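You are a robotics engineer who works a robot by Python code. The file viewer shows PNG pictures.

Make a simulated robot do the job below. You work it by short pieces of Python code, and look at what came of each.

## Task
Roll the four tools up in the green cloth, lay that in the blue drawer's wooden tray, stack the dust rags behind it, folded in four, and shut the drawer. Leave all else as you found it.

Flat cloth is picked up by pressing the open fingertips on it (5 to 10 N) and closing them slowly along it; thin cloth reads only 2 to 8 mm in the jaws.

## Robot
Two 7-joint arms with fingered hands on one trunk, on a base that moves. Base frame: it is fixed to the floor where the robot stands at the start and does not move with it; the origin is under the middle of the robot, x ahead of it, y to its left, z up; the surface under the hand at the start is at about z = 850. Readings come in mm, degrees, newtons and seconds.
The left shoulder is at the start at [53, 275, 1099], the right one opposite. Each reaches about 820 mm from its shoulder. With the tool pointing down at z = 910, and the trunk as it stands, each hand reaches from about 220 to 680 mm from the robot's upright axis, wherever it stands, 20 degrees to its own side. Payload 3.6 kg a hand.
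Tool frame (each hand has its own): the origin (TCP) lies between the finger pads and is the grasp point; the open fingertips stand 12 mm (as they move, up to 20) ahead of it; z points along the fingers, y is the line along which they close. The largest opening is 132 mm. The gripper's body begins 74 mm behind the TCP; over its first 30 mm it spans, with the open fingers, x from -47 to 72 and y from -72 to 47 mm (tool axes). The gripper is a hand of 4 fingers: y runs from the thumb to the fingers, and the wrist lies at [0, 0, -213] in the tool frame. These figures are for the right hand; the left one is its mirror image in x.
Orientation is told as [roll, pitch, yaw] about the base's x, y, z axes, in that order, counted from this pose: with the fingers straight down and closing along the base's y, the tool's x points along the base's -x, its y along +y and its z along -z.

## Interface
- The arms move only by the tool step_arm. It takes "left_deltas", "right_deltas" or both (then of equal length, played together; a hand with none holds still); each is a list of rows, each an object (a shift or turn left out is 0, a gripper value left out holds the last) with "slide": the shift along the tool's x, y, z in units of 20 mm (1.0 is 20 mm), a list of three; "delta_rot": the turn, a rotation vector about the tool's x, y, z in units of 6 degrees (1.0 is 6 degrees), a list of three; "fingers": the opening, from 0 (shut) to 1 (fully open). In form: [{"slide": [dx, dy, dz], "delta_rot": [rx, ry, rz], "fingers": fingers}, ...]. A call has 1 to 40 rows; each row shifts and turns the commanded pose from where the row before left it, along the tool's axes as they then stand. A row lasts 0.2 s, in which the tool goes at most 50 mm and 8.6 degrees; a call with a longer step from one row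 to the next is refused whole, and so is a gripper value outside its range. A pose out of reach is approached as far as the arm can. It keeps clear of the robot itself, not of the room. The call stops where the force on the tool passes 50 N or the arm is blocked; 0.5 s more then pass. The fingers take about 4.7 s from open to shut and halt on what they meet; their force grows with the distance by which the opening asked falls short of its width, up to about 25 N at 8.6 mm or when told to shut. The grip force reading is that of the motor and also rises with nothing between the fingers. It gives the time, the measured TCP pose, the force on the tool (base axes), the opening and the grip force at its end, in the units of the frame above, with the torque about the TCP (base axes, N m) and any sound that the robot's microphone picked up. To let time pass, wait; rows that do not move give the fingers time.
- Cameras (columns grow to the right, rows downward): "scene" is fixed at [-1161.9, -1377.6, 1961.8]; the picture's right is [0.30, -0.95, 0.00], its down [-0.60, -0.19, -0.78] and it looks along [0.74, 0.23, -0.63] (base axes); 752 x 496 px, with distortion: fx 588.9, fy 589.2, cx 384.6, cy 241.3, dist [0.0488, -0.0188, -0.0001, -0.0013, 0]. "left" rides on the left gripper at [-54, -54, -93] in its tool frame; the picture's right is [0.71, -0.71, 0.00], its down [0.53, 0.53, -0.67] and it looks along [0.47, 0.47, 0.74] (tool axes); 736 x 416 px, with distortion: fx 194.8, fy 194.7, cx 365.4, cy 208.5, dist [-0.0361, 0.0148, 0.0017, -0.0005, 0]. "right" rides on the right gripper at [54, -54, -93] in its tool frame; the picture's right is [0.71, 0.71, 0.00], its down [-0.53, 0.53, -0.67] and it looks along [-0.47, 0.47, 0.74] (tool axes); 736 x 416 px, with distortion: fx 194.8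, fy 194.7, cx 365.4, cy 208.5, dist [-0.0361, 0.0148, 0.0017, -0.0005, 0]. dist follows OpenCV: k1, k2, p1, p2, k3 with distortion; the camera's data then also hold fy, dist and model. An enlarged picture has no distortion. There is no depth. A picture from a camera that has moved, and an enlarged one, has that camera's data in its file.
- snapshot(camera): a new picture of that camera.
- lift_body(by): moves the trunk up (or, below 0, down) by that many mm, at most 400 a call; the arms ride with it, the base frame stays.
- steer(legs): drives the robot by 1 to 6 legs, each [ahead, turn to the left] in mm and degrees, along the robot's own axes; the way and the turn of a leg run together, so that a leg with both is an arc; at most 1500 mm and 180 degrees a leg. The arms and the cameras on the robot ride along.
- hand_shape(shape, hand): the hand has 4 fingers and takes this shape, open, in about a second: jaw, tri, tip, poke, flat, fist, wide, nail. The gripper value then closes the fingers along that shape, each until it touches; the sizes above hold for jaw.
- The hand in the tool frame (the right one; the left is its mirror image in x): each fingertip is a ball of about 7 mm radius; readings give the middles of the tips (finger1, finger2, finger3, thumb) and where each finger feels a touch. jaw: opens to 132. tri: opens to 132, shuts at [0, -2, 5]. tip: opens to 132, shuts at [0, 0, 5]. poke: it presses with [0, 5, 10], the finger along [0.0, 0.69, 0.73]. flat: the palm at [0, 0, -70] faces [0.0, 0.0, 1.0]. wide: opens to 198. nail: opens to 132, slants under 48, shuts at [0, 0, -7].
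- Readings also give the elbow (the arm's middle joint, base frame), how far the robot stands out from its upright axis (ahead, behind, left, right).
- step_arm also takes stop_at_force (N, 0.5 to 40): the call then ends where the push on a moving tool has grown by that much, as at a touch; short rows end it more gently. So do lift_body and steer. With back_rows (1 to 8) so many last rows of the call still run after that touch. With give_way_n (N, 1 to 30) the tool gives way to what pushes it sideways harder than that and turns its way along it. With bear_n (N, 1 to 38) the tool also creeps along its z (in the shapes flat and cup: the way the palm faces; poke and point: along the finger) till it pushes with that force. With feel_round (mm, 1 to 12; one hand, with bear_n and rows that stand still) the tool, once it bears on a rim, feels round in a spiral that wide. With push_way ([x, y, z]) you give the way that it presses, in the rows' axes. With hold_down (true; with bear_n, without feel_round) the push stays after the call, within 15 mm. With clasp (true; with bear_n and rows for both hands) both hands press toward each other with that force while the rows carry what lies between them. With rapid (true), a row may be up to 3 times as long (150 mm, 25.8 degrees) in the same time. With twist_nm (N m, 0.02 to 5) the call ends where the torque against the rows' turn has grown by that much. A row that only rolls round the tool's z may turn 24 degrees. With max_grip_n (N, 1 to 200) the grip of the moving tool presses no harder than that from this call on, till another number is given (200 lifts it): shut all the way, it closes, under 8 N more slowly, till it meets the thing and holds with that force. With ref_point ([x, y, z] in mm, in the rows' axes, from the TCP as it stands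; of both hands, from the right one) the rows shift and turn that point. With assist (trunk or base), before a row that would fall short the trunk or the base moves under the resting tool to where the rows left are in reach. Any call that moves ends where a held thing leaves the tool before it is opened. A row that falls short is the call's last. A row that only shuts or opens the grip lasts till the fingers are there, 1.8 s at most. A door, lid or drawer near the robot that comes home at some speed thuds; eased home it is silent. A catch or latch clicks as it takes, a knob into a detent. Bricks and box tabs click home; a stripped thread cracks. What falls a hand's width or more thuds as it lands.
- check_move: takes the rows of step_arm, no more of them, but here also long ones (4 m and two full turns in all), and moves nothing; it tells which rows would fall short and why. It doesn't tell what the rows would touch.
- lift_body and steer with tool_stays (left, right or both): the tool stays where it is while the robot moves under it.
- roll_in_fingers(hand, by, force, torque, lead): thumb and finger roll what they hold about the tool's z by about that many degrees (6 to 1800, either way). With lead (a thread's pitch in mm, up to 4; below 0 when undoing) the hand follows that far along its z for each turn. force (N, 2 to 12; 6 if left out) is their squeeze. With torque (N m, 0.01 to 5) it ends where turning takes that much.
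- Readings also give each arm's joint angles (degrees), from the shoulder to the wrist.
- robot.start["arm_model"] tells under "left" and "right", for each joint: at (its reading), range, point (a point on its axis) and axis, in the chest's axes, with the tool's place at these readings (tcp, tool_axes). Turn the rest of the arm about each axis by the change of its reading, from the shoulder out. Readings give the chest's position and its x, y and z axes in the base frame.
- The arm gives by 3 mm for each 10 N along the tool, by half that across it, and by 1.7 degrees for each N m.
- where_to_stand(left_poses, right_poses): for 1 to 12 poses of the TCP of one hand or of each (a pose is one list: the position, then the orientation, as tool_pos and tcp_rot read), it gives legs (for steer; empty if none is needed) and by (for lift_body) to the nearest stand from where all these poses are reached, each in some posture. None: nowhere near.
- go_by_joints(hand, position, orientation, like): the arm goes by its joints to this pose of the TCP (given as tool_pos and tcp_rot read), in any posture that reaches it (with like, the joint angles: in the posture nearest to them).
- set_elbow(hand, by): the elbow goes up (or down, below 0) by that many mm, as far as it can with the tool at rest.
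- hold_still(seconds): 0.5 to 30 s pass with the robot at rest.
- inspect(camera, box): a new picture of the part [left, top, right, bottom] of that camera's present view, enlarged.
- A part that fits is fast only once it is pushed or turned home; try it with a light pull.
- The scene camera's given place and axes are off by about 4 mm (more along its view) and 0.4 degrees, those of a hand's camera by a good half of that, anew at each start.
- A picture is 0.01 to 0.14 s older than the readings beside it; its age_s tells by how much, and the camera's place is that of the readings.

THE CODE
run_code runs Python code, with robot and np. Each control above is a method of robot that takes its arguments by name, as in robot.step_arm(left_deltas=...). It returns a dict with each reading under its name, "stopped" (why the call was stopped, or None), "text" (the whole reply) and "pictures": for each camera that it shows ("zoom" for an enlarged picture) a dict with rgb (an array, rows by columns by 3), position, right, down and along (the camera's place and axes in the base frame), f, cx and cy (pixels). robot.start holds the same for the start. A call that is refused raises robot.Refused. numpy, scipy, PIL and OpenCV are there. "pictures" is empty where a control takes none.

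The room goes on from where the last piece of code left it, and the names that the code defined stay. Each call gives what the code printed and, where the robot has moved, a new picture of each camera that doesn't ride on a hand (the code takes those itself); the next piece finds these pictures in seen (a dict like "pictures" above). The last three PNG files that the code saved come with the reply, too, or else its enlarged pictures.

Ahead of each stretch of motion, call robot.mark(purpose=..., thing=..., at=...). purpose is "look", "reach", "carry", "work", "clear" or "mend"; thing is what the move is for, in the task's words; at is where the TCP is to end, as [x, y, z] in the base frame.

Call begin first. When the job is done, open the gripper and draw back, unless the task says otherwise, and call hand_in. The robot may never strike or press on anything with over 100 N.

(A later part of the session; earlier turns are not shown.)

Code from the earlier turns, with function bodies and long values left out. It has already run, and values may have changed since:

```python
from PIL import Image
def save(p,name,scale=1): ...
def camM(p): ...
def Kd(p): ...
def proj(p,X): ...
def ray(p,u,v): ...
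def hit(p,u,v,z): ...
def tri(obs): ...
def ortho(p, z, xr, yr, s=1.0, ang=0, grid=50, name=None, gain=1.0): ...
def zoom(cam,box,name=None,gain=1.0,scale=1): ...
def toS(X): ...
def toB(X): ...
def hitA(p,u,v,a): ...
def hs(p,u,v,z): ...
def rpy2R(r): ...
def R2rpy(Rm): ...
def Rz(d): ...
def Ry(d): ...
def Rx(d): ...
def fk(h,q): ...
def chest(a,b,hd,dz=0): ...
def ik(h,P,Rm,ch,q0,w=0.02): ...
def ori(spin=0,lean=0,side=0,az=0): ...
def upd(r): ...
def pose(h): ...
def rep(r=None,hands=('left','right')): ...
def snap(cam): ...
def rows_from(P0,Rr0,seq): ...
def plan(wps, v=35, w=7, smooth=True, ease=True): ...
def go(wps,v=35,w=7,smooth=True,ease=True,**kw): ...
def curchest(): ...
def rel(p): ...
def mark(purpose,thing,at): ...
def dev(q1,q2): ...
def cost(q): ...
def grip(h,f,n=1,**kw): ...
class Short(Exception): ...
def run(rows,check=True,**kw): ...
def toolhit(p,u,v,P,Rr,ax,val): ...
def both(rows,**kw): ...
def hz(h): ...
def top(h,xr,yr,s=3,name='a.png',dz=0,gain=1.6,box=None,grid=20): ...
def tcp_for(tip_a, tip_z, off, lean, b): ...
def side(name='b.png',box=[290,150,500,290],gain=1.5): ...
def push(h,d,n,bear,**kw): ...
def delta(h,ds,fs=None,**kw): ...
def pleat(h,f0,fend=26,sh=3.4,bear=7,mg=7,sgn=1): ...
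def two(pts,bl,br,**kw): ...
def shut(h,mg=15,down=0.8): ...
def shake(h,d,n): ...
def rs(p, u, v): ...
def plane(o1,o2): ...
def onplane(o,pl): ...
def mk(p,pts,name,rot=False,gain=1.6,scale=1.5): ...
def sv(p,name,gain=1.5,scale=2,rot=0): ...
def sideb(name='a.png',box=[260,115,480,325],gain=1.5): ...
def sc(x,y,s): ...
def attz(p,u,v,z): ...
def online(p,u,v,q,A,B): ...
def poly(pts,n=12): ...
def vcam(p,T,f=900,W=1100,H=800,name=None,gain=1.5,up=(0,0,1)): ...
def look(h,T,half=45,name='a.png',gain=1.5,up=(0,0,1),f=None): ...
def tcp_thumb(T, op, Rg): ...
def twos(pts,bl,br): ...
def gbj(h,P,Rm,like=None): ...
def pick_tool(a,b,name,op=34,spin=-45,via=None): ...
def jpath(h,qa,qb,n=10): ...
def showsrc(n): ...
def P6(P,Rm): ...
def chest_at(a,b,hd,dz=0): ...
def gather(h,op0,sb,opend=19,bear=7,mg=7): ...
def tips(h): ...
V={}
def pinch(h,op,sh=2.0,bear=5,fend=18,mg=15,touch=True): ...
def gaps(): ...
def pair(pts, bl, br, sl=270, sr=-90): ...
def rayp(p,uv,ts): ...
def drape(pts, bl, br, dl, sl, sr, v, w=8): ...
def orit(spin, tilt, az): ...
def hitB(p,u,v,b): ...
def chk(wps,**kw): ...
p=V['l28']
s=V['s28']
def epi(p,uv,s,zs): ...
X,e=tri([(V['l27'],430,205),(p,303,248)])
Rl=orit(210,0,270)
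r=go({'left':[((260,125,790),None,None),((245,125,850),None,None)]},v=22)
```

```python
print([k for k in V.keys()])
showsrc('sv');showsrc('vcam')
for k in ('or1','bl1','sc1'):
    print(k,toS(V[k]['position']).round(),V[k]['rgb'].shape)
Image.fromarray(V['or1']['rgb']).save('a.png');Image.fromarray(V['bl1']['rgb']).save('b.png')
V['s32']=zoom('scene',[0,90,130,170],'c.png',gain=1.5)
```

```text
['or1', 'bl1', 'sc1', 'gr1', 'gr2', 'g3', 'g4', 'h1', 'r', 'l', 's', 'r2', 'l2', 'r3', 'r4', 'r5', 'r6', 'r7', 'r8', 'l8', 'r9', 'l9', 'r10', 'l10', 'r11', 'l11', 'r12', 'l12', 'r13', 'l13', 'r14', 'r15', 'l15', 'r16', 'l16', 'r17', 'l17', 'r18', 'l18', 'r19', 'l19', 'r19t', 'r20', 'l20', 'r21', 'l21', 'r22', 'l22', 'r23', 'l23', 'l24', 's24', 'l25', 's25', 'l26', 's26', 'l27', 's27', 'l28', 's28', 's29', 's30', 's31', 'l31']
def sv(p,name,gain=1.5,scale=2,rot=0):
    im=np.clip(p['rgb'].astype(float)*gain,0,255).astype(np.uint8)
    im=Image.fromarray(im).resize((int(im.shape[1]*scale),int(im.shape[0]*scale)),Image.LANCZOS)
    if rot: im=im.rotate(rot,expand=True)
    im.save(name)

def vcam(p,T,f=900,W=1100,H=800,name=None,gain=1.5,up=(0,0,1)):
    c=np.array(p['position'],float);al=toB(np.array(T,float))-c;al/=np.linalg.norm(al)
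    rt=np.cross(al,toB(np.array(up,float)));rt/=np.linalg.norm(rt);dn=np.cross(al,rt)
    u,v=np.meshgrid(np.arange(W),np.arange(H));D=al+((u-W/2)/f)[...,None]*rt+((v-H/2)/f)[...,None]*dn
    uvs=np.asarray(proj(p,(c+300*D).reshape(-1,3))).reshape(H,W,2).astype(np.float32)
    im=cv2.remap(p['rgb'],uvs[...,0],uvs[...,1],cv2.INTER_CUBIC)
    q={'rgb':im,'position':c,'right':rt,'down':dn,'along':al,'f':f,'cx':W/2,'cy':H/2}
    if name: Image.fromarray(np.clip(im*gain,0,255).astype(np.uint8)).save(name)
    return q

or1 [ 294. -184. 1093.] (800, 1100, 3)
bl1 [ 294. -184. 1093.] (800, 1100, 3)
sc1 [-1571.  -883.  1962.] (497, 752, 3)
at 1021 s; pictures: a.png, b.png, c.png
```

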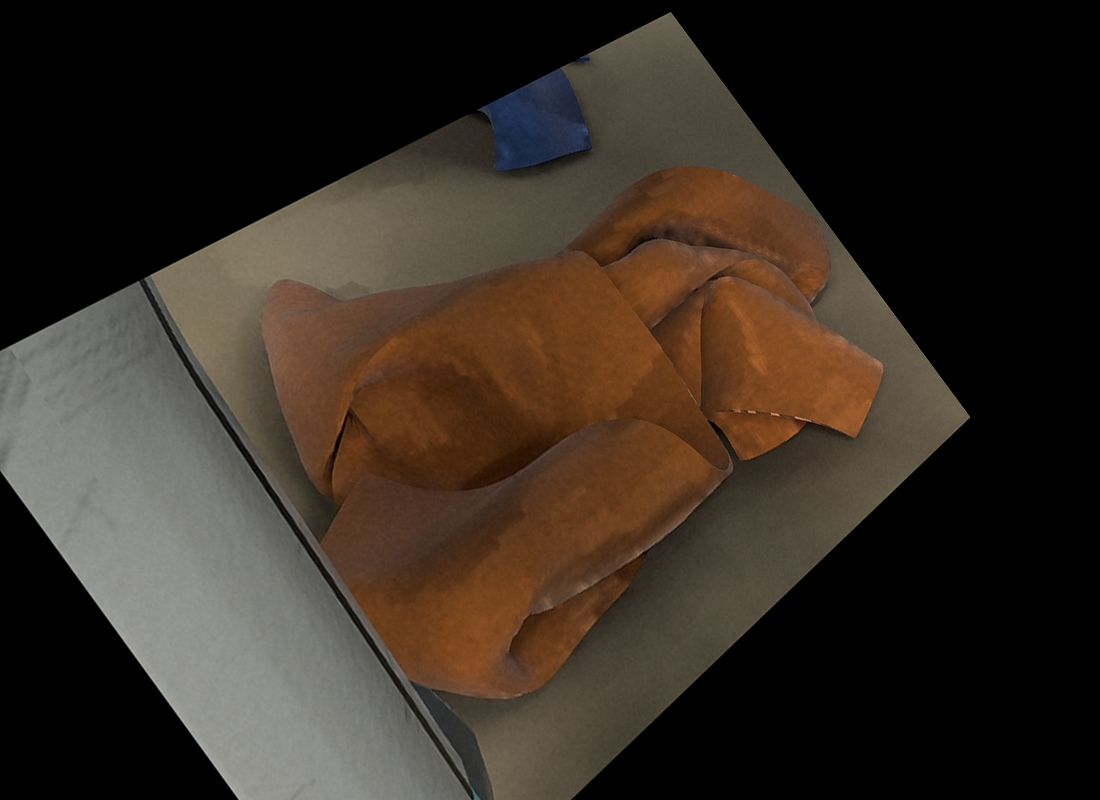

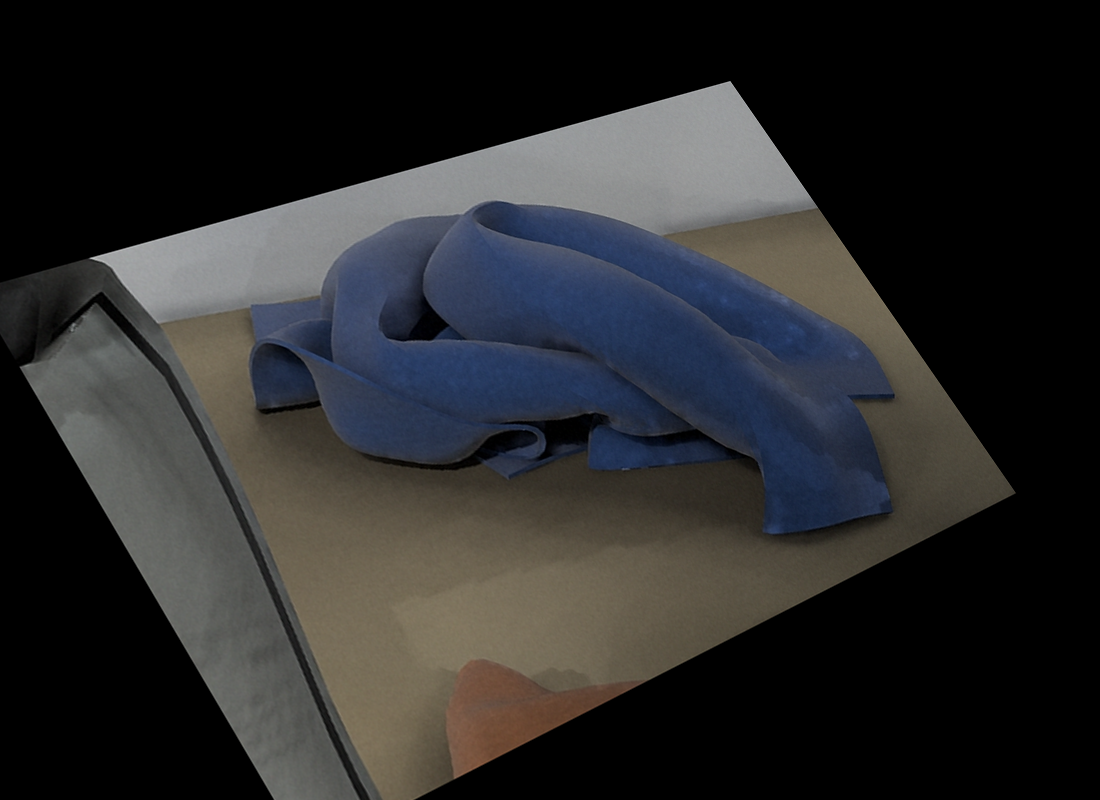

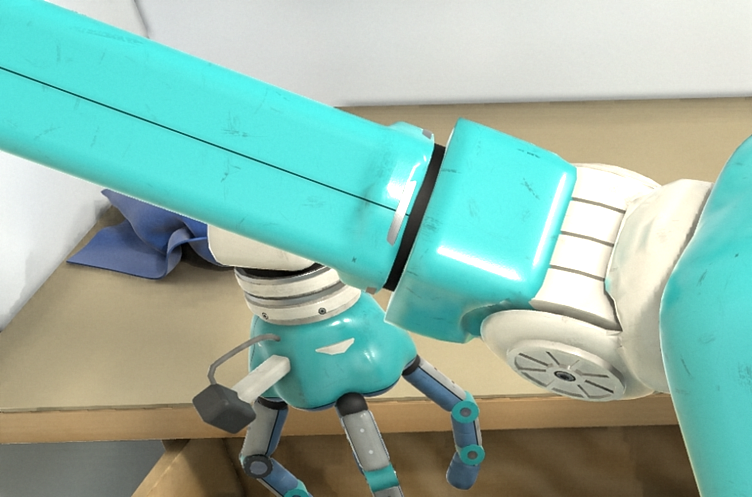

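```python
mark('reach','orange dust rag',(430,70,990))
r=go({'left':[((262,118,915),None,None),((400,80,985),orit(225,8,0),None)]},v=35)
r=upd(robot.hand_shape(shape='tip',hand='left'))
rep(r,hands=('left',))
V['o2']=look('left',(490,110,865),half=85,name='a.png',up=(1,0,0))
V['s33']=zoom('scene',[0,90,130,170],'c.png',gain=1.5)
p=snap('left');sv(p,'b.png')
```

```text
t 1023.7 stopped None
left [400.   80.5 984.8] rpyS [   5.8    5.6 -134.6] F [2.  0.1 0.3] w 128.5 g 0.1 q [ 48 104 -35 110 104 -86 -21] elb [  96.  170. 1173.]
base [  14.4 -408.3] 1.2 chest z 1080.6
at 1024 s; pictures: scene, a.png, c.png, b.png
```

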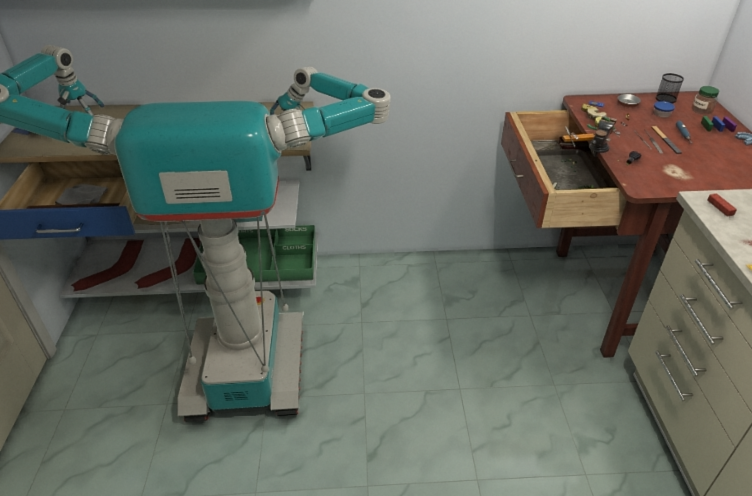

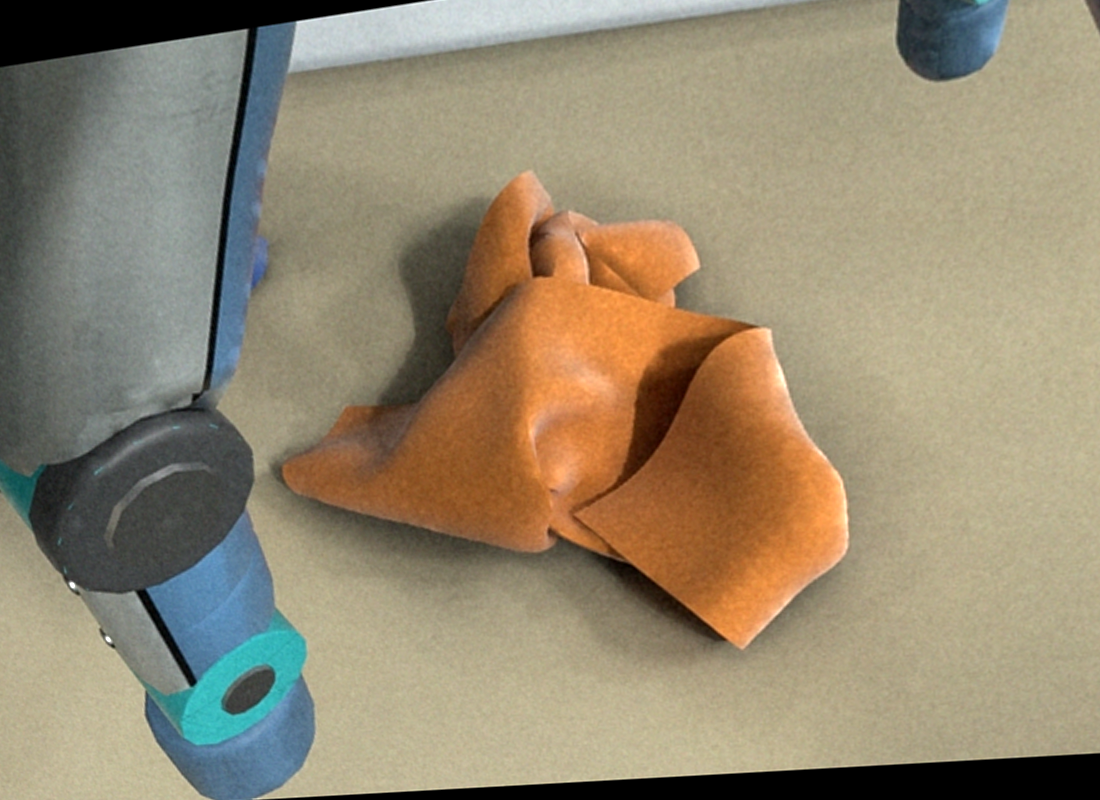

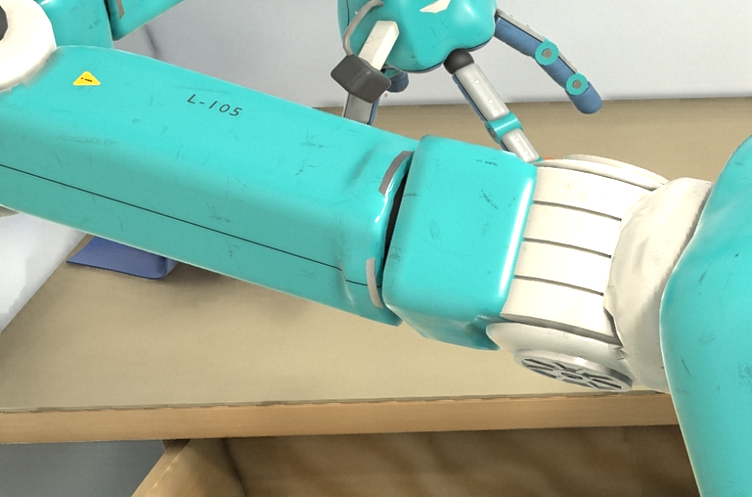

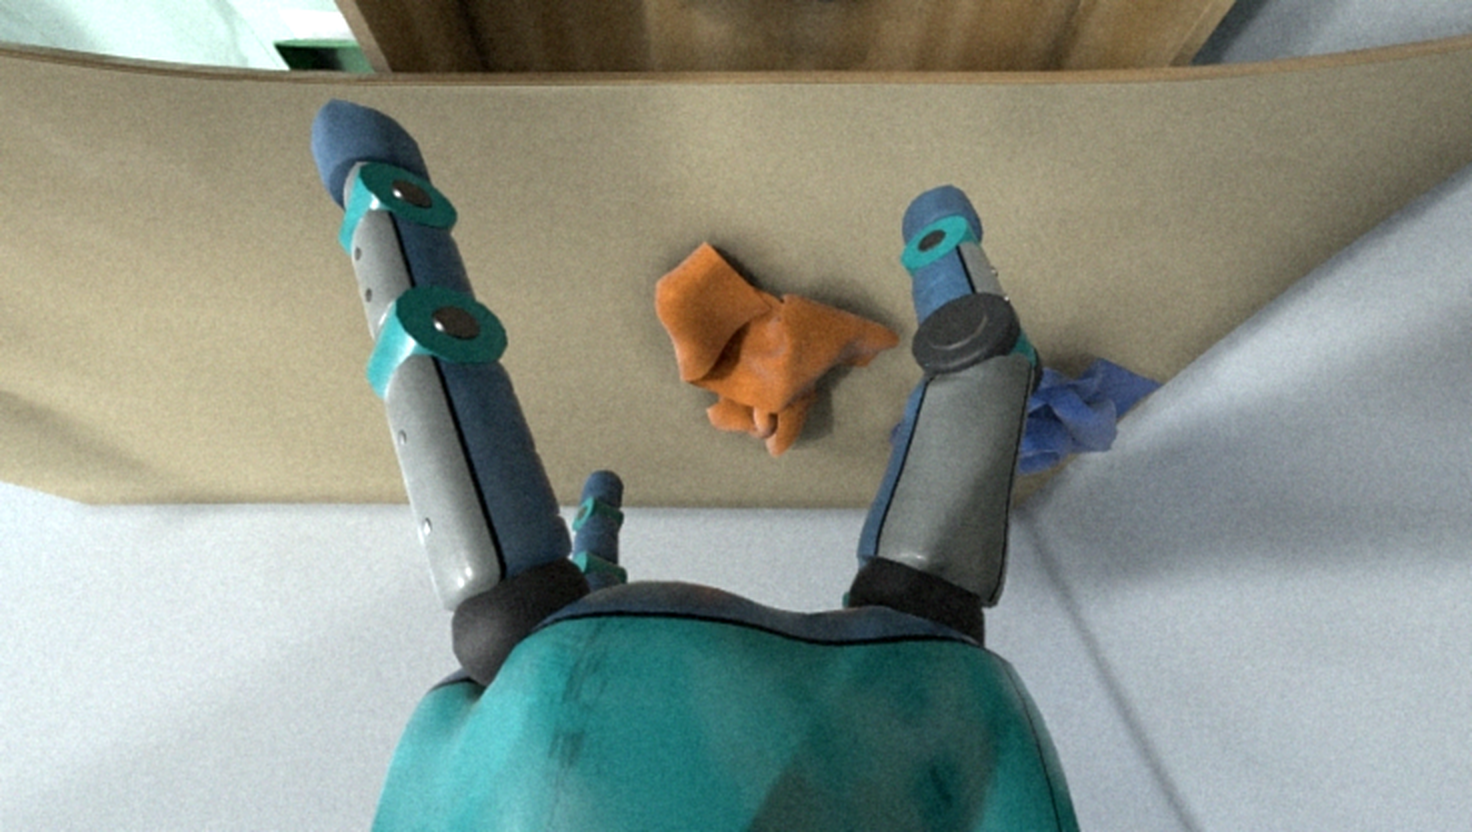

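```python
p=V['o2'];q=V['or1']
for nm,a,b in [('A',(573,513),(358,476)),('loop',(770,330),(733,466)),('rc',(698,267),(856,436)),('left',(285,470),(280,283)),('ridge',(540,279),(580,252)),('knee',(848,520),(520,695))]:
    X,e=tri([(p,*a),(q,*b)]);print(nm,toS(X).round(),np.round(e,1))
for uv in [(640,470),(690,390),(720,345),(630,560),(742,647)]:
    for z in (855,865,875,885,895):
        X=hit(p,*uv,z);print(uv,z,toS(X).round(),proj(q,X)[0].round())
Image.fromarray(np.clip(V['sc1']['rgb']*1.5,0,255).astype(np.uint8)).resize((1504,994),Image.LANCZOS).save('a.png')
V['o2z']=look('left',(440,85,870),half=42,name='b.png',up=(1,0,0))
```

```text
A [449. 103. 869.] [1.6 1.6]
loop [501.  45. 880.] [4.3 4.3]
rc [552.  60. 860.] [3.5 3.5]
left [475. 188. 868.] [3.3 3.3]
ridge [510. 108. 900.] [3.4 3.4]
knee [443.  34. 862.] [0.4 0.4]
(640, 470) 855 [469.  86. 855.] [480. 541.]
(640, 470) 865 [462.  85. 865.] [451. 516.]
(640, 470) 875 [454.  85. 875.] [420. 489.]
(640, 470) 885 [447.  85. 885.] [387. 461.]
(640, 470) 895 [439.  84. 895.] [353. 432.]
(690, 390) 855 [497.  69. 855.] [633. 534.]
(690, 390) 865 [488.  69. 865.] [600. 508.]
(690, 390) 875 [480.  70. 875.] [565. 482.]
(690, 390) 885 [471.  70. 885.] [529. 455.]
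(690, 390) 895 [462.  71. 895.] [490. 426.]
(720, 345) 855 [515.  57. 855.] [729. 530.]
(720, 345) 865 [505.  58. 865.] [693. 505.]
(720, 345) 875 [496.  59. 875.] [656. 479.]
(720, 345) 885 [486.  61. 885.] [617. 452.]
(720, 345) 895 [476.  62. 895.] [576. 423.]
(630, 560) 855 [440.  90. 855.] [352. 579.]
(630, 560) 865 [434.  90. 865.] [325. 552.]
(630, 560) 875 [428.  89. 875.] [296. 524.]
(630, 560) 885 [422.  89. 885.] [267. 494.]
(630, 560) 895 [416.  88. 895.] [235. 463.]
(742, 647) 855 [413.  64. 855.] [300. 696.]
(742, 647) 865 [408.  65. 865.] [272. 664.]
(742, 647) 875 [404.  66. 875.] [243. 630.]
(742, 647) 885 [399.  67. 885.] [213. 594.]
(742, 647) 895 [394.  67. 895.] [181. 557.]
at 1024 s; pictures: a.png, b.png
```

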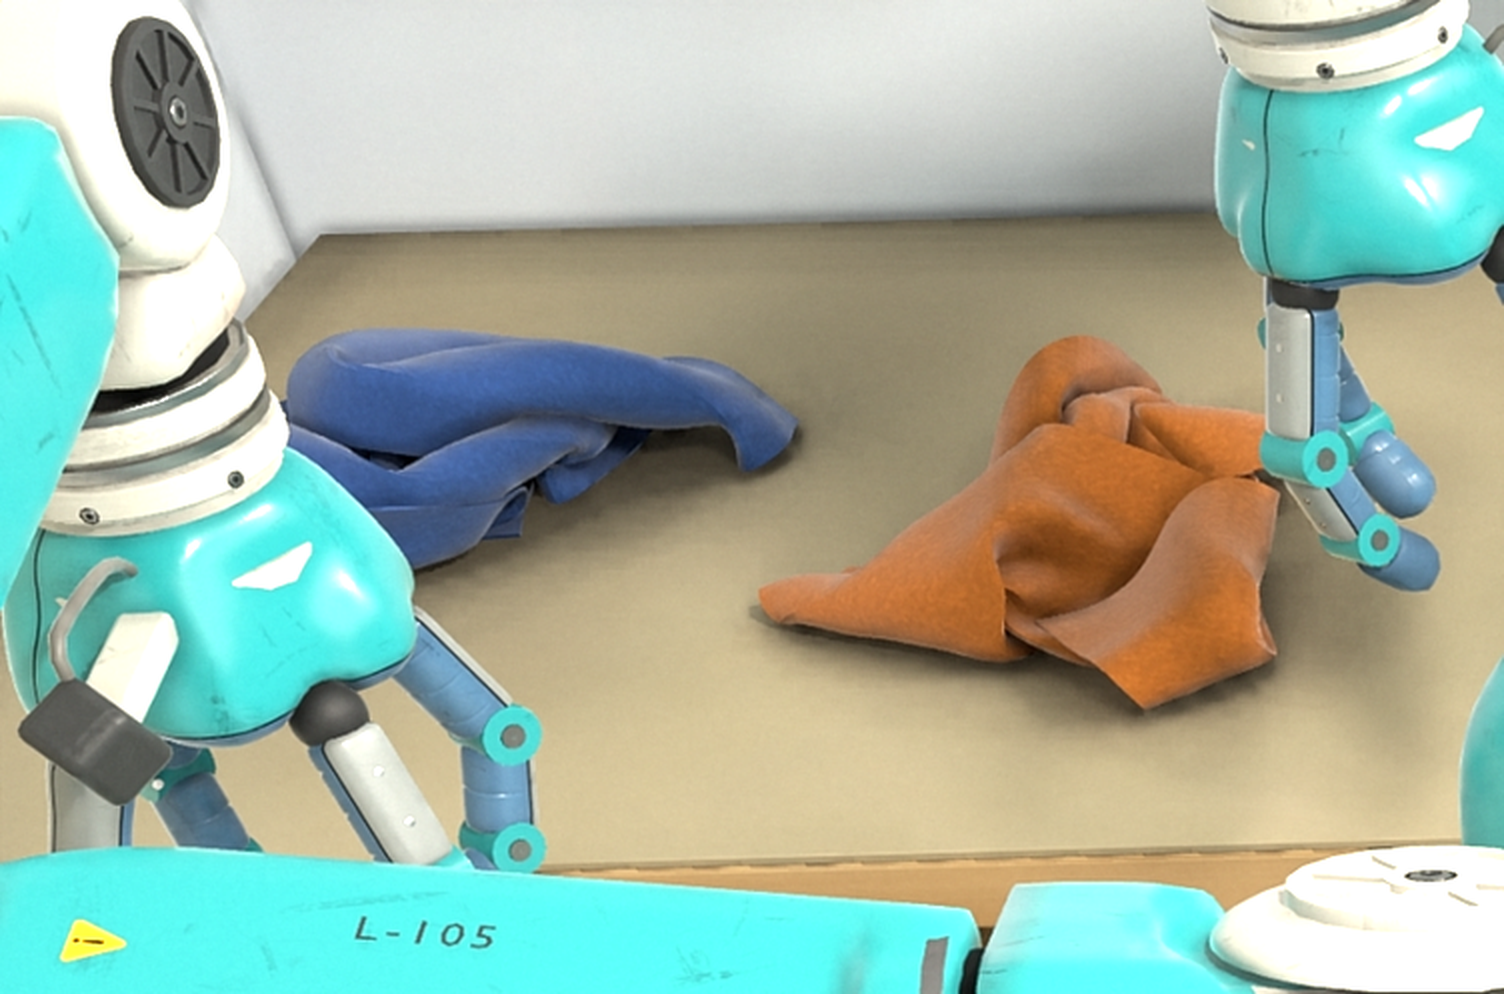

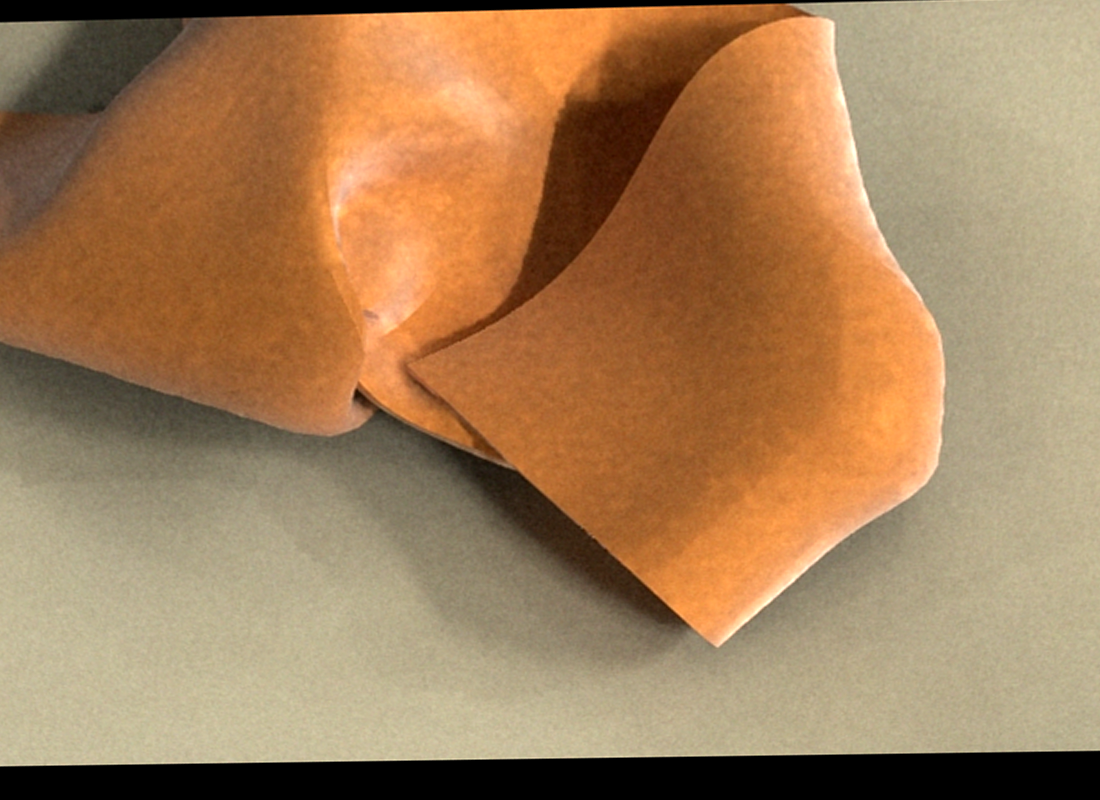

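```python
Rl=orit(225,42,315)
T=tcp_thumb((402,114,864),26,Rl);print(T)
mark('reach','orange dust rag',tcp_thumb((437,80,858),26,Rl))
r=go({'left':[((398,110,925),orit(225,30,315),26),(T,Rl,26)]},v=9,w=3)
rep(r,hands=('left',));tips('left')
V['o3']=look('left',(440,85,866),half=60,name='a.png')
V['s34']=zoom('scene',[20,100,130,170],'c.png',gain=1.5)
```

```text
[410.6 105.4 880.4]
t 1027.0 stopped None
left [410.1 106.4 880.8] rpyS [  41.7    0.2 -135.3] F [1.8 0.1 0.6] w 25.2 g 0.0 q [ 35 113 -62 102 160 -39 -84] elb [  62.  168. 1186.]
base [  14.4 -408.3] 1.2 chest z 1080.6
left tips [[-94.0, -0.5, -7.7], [-0.6, 20.3, 4.7], [93.9, -0.4, -8.5], [0.2, -19.7, 5.2]] w 25.2 g 0.0 None
at 1027 s; pictures: scene, a.png, c.png
```

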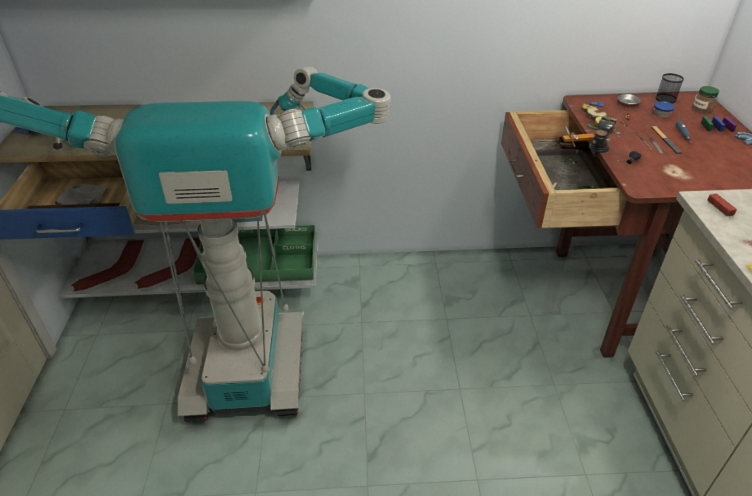

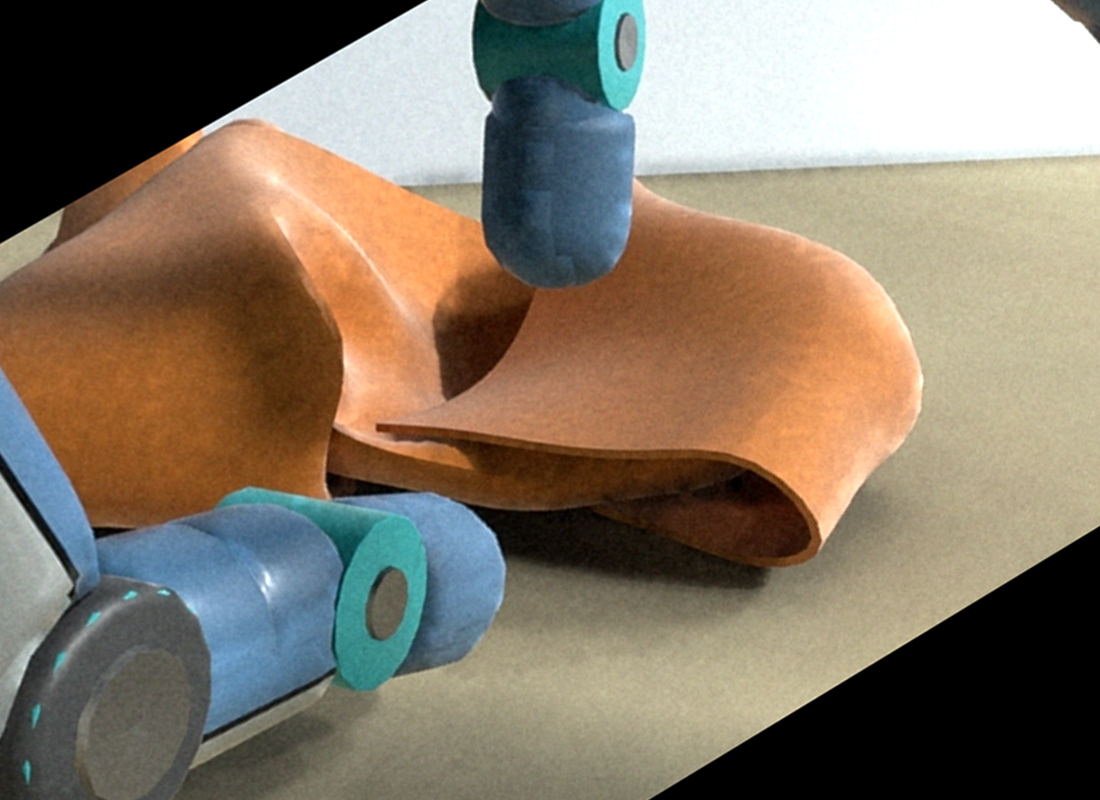

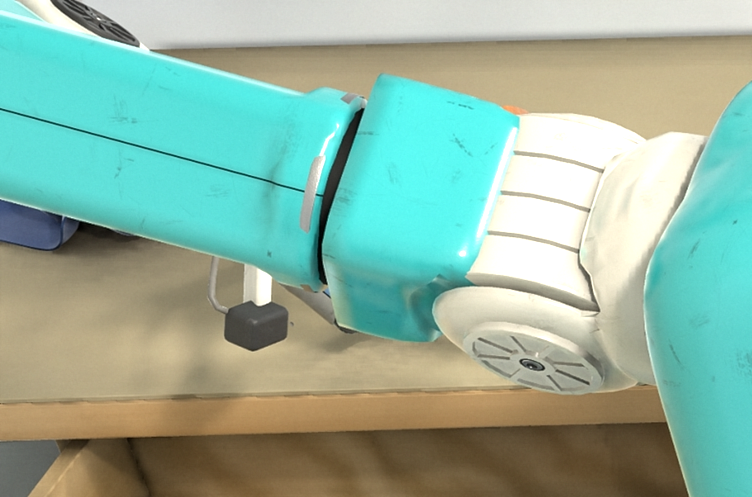

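```python
p=V['o3'];q=V['o2z']
X,e=tri([(p,377,427),(q,406,362)]);print('A',toS(X).round(1),e)
def curve_match(p,uvs,q,poly):
    # for pixels in p find depth such that projection in q lies on polyline
    poly=np.array(poly,float);t=np.linspace(0,1,60)[:,None]
    pts=np.vstack([poly[i]*(1-t)+poly[i+1]*t for i in range(len(poly)-1)])
    out=[]
    for uv in uvs:
        c,r=ray(p,*uv);ds=np.arange(40,500,0.5);X=c+ds[:,None]*r;u=np.asarray(proj(q,X))
        d=np.linalg.norm(u[:,None]-pts[None],axis=2).min(1);i=d.argmin();out.append(toS(X[i]));print(uv,toS(X[i]).round(1),'err px',d[i].round(1))
    return out
print('near edge');curve_match(p,[(470,433),(560,446),(640,451),(720,453),(780,480),(815,525)],q,[(406,362),(470,425),(520,470),(620,560),(716,645)])
print('under fold');curve_match(p,[(335,455),(400,475),(470,490)],q,[(360,388),(420,428),(470,452),(520,470)])
print('far edge');curve_match(p,[(445,402),(490,372),(520,330),(535,290)],q,[(406,362),(500,318),(570,262),(620,200),(660,125),(720,52)])
```

```text
A [451.9 104.2 861.3] [0.44224618457497417, 0.4422461845748827]
near edge
(470, 433) [440.5  95.1 862.9] err px 0.6
(560, 446) [431.5  87.1 863.2] err px 1.5
(640, 451) [424.3  80.3 864.1] err px 1.4
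(720, 453) [416.9  74.2 865.6] err px 0.6
(780, 480) [412.7  69.  863.2] err px 0.4
(815, 525) [411.4  65.  857.8] err px 1.5
under fold
(335, 455) [448.6 109.9 859.3] err px 0.6
(400, 475) [444.5 102.9 857.1] err px 1.0
(470, 490) [441.   95.1 855.3] err px 0.5
far edge
(445, 402) [459.   92.6 860.9] err px 0.7
(490, 372) [466.8  83.6 861.9] err px 0.4
(520, 330) [481.4  73.6 863.5] err px 0.1
(535, 290) [490.7  67.7 867.3] err px 0.3
at 1027 s; pictures: none, as the robot has not moved
```

```python
T1=tcp_thumb((418,101,858),26,Rl);T2=tcp_thumb((437,82,858),26,Rl)
r=go({'left':[(T1,Rl,None),(T2,Rl,None)]},v=7,stop_at_force=3)
rep(r,hands=('left',));tips('left')
V['o4']=look('left',(440,85,868),half=60,name='a.png')
```

```text
t 1029.5 stopped None
left [446.3  72.7 873.9] rpyS [  42.1   -0.2 -134.8] F [ 2.1 -0.1  0.7] w 25.2 g 0.1 q [ 38 106 -59 102 146 -36 -69] elb [  84.  175. 1159.]
base [  14.4 -408.3] 1.2 chest z 1080.6
left tips [[-94.9, -0.1, -8.1], [-0.6, 20.3, 4.7], [93.9, -0.4, -8.5], [0.2, -19.7, 5.2]] w 25.2 g 0.1 None
at 1030 s; pictures: scene, a.png
```

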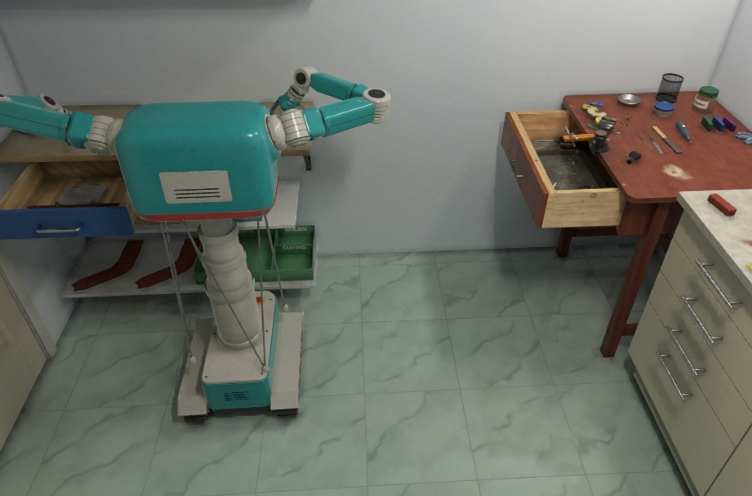

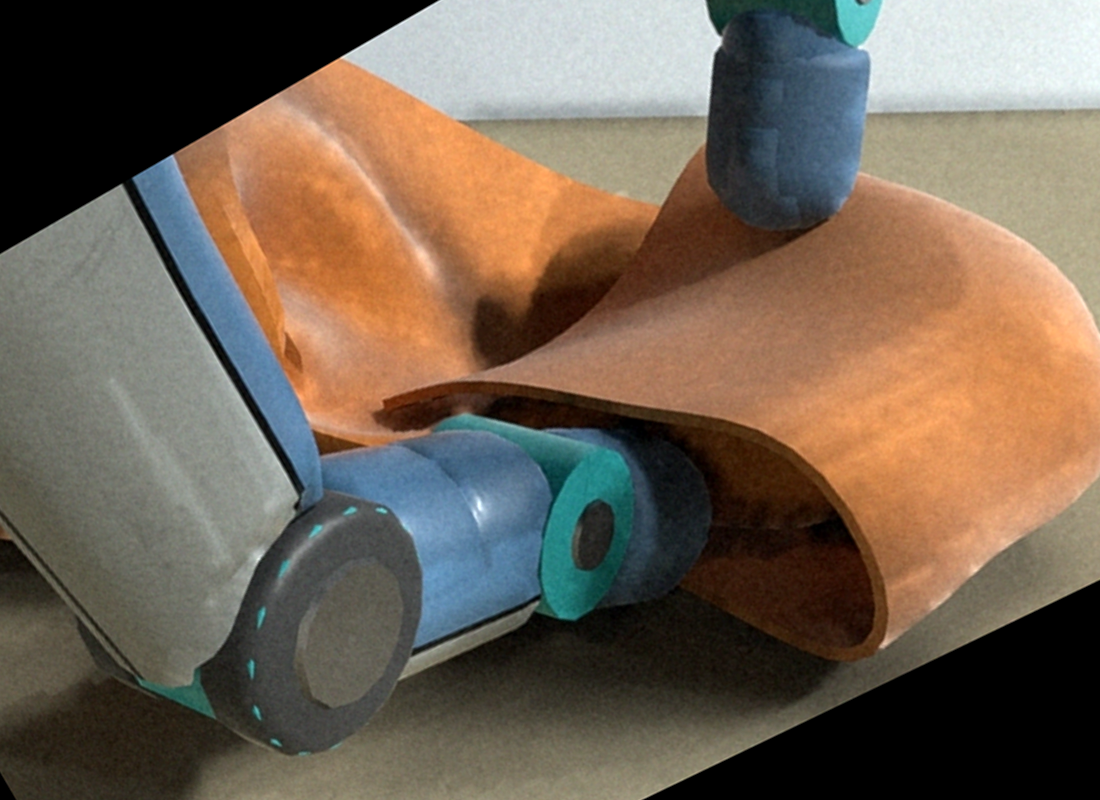

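```python
def close_flat(h,op,back,mg=6,n=5):
    # shut while the TCP shifts by 'back' (shelf axes)
    P,Rr=pose(h);d=(Rr.T@toB(np.array(back,float))/20/n).tolist()
    rows=[{'slide':d,'fingers':max(0,op*(1-(i+1)/(n-0.5)))/132} for i in range(n)]+[{'fingers':0},{}]
    r=upd(robot.step_arm(**{h+'_deltas':rows},max_grip_n=mg));tips(h);return r
r=close_flat('left',26,(-6.5,6.5,3),mg=6)
mark('carry','orange dust rag',(430,40,960))
r=go({'left':[((438,72,905),None,None)]},v=12)
rep(r,hands=('left',));tips('left')
V['o5']=look('left',(445,70,885),half=80,name='a.png')
```

```text
left tips [[-95.3, -0.4, -9.9], [-0.3, 5.8, 7.9], [95.4, -0.4, -9.5], [0.1, -5.7, 7.9]] w 0.0 g 3.5 None
t 1033.2 stopped None
left [437.6  72.5 905.1] rpyS [  42.    -0.1 -134.8] F [ 2.  -0.1  0.4] w 0.0 g 6.0 q [ 39 110 -58 105 148 -38 -68] elb [  70.  170. 1180.]
base [  14.4 -408.3] 1.2 chest z 1080.6
left tips [[-75.9, -0.2, 3.9], [0.0, 3.1, 7.8], [84.9, 0.2, -0.6], [0.0, -7.2, 8.6]] w 0.0 g 6.0 None
at 1033 s; pictures: scene, a.png
```

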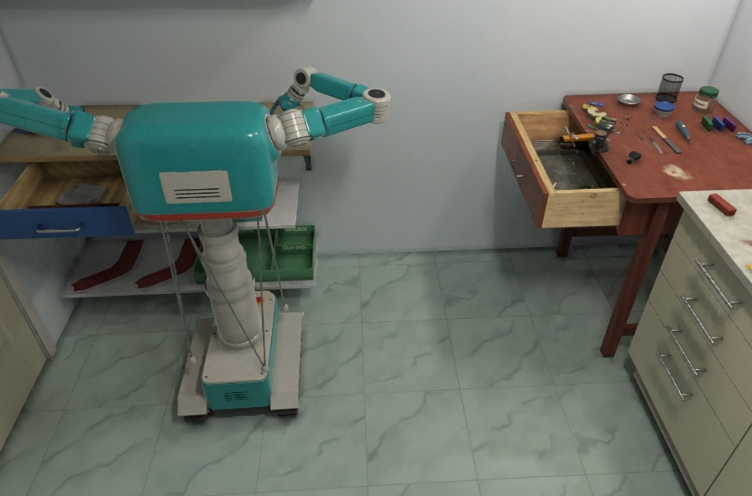

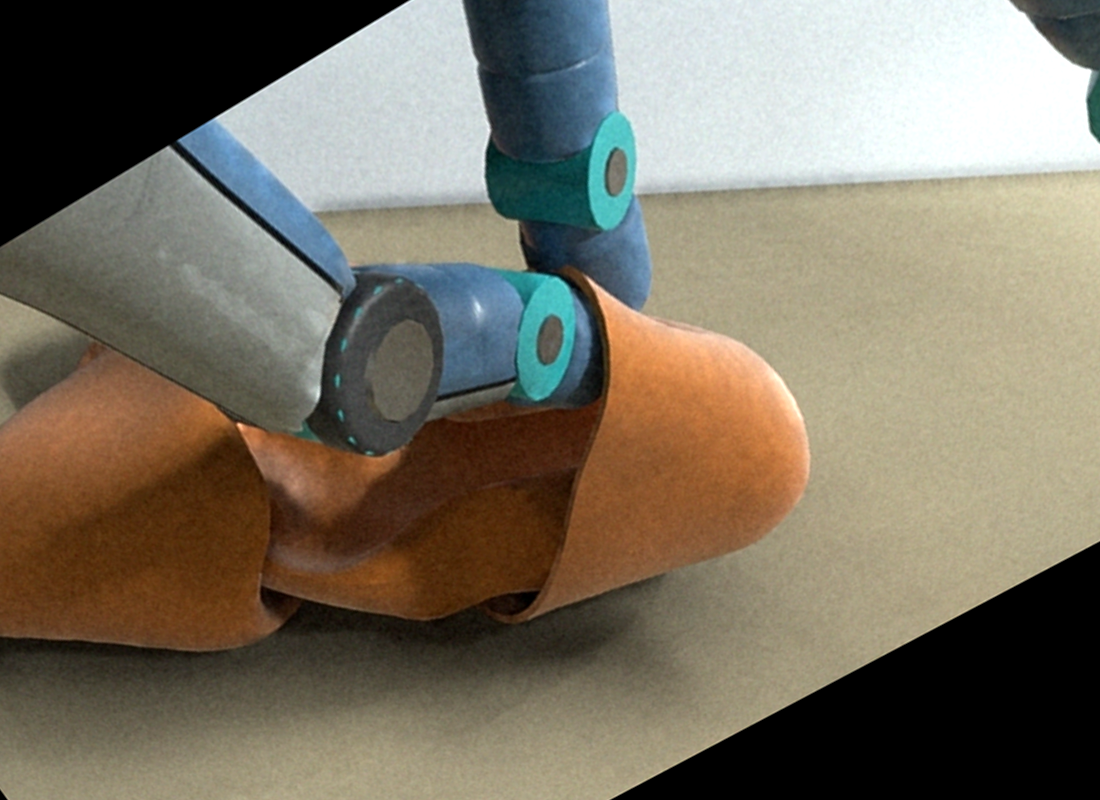

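```python
mark('carry','orange dust rag',(420,-270,1215))
Lp=[((440,65,1000),orit(232,36,322),None),((440,-30,1150),orit(252,34,342),None),((420,-270,1215),orit(270,32,0),None)]
Rp=[((422,-588,945),orit(-20,42,85),40),((410,-570,975),orit(-55,58,82),40),((385,-520,1000),orit(-90,78,80),40)]
rows=chk({'left':Lp,'right':Rp},v=40)
```

```text
15 every row is in reach
left fingertips at the last pose, as now bent (base frame): [[516.0, -176.0, 1213.0], [494.0, -103.0, 1211.0], [457.0, -26.0, 1217.0], [486.0, -106.0, 1206.0]]
right fingertips at the last pose, as now bent (base frame): [[524.0, -344.0, 1094.0], [553.0, -345.0, 1001.0], [565.0, -377.0, 909.0], [531.0, -350.0, 997.0]]
at 1033 s; pictures: scene
```

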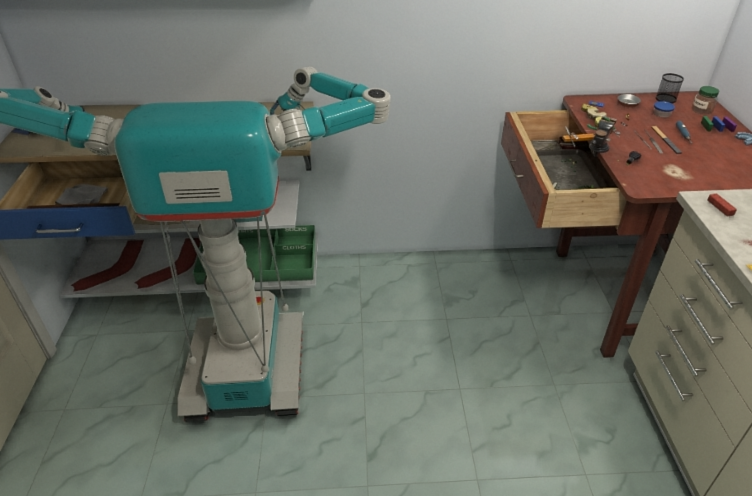

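```python
r=go({'left':Lp,'right':Rp},v=32)
r=upd(robot.hold_still(seconds=0.6))
rep(r);tips('left')
V['o6']=look('right',(420,-270,1030),half=150,name='a.png')
p=snap('left');sv(p,'b.png')
V['s35']=zoom('scene',[110,20,270,126],'c.png',gain=1.5)
```

```text
t 1038.0 stopped None
left [ 419.5 -268.7 1216.6] rpyS [ 32.3  -0.5 -90.1] F [ 2.1 -0.   0.1] w 0.0 g 5.9 q [ 123   58  -61  108  102 -102   79] elb [ 271.    2. 1297.]
right [ 385.5 -520.  1000. ] rpyS [ 40.   74.4 -58.8] F [-1.8  1.4  2.4] w 41.0 g 0.0 q [ 40  78 -41 134 132 -20  28] elb [ 197. -972. 1045.]
base [  14.4 -408.3] 1.2 chest z 1081.2
left tips [[-75.7, 0.3, 4.0], [0.9, 3.1, 8.9], [84.9, 0.2, -0.6], [-0.6, -6.2, 6.9]] w 0.0 g 5.9 None
at 1041 s; pictures: scene, a.png, b.png, c.png
```

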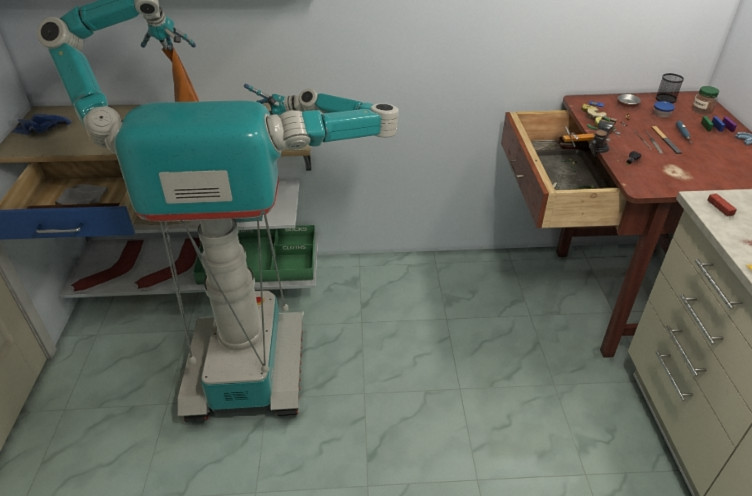

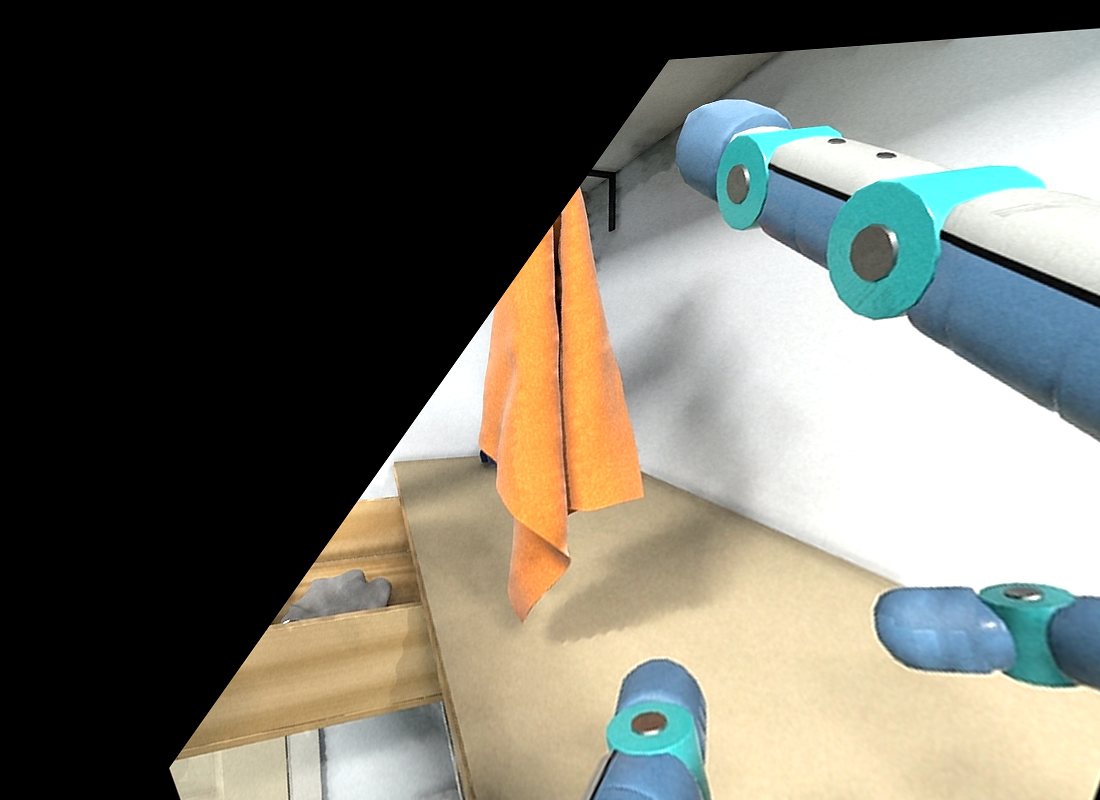

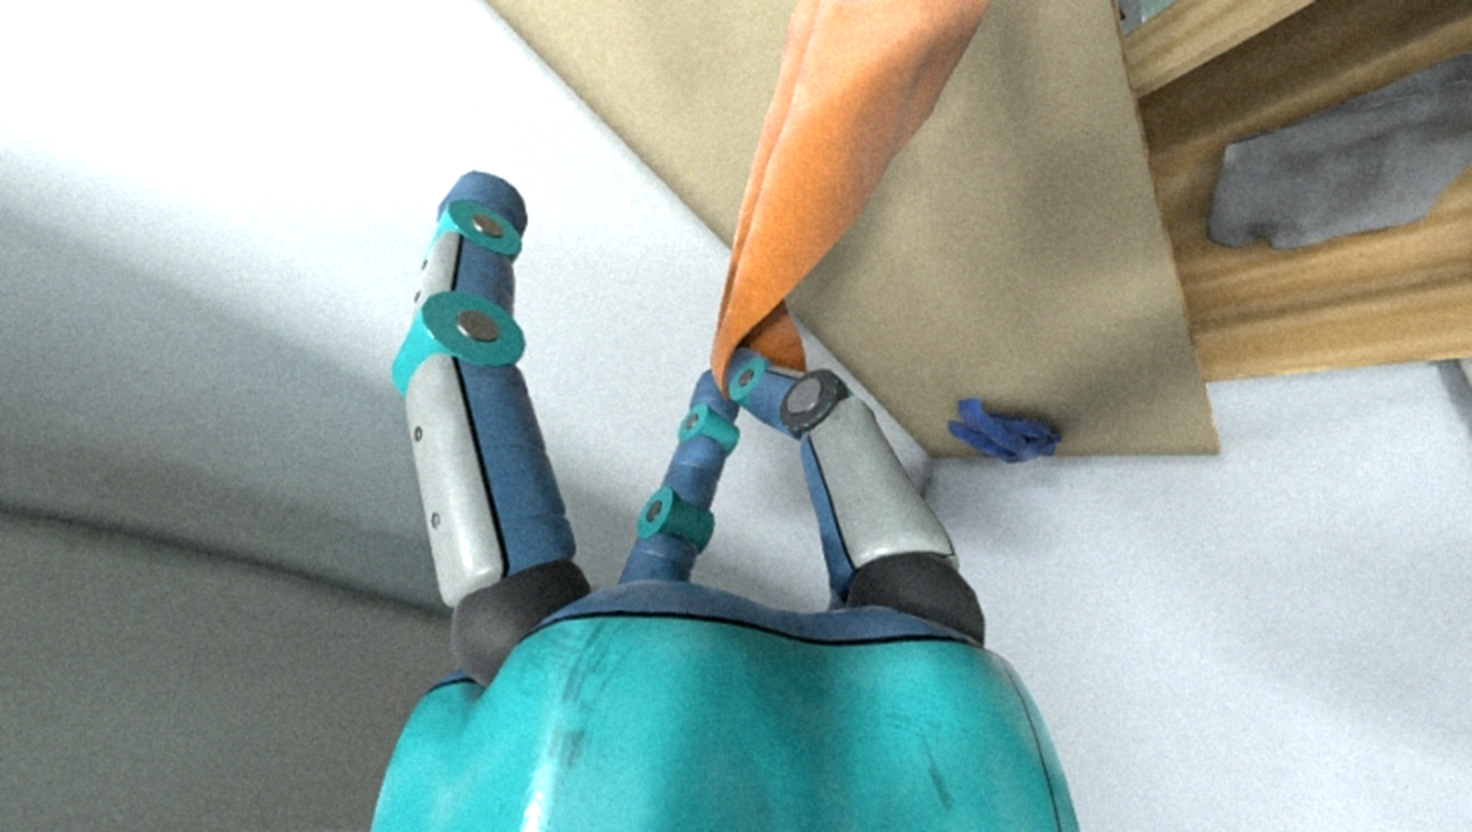

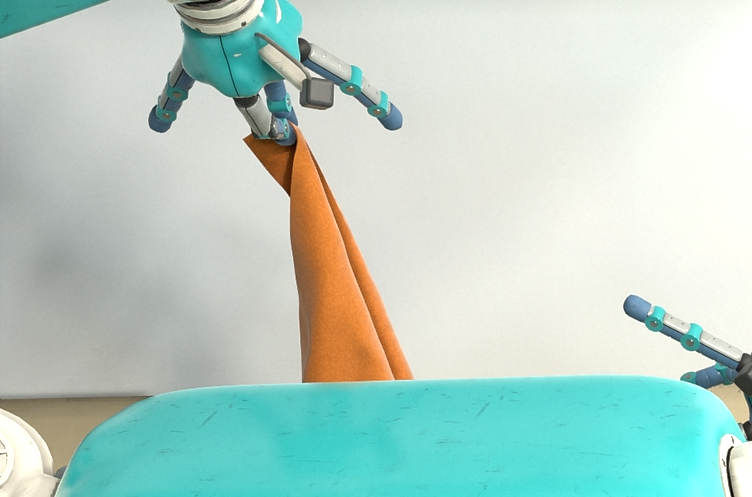

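```python
V['o7']=look('right',(430,-290,960),half=62,name='a.png')
p=snap('left');V['o7l']=p
z=zoom('left',[330,0,530,200],'b.png',gain=1.4)
print(toS(p['position']),toS(V['o7']['position']))
```

```text
[ 324.3 -322.9 1267.3] [ 310.7 -590.2 1061.7]
at 1044 s; pictures: a.png, b.png
```

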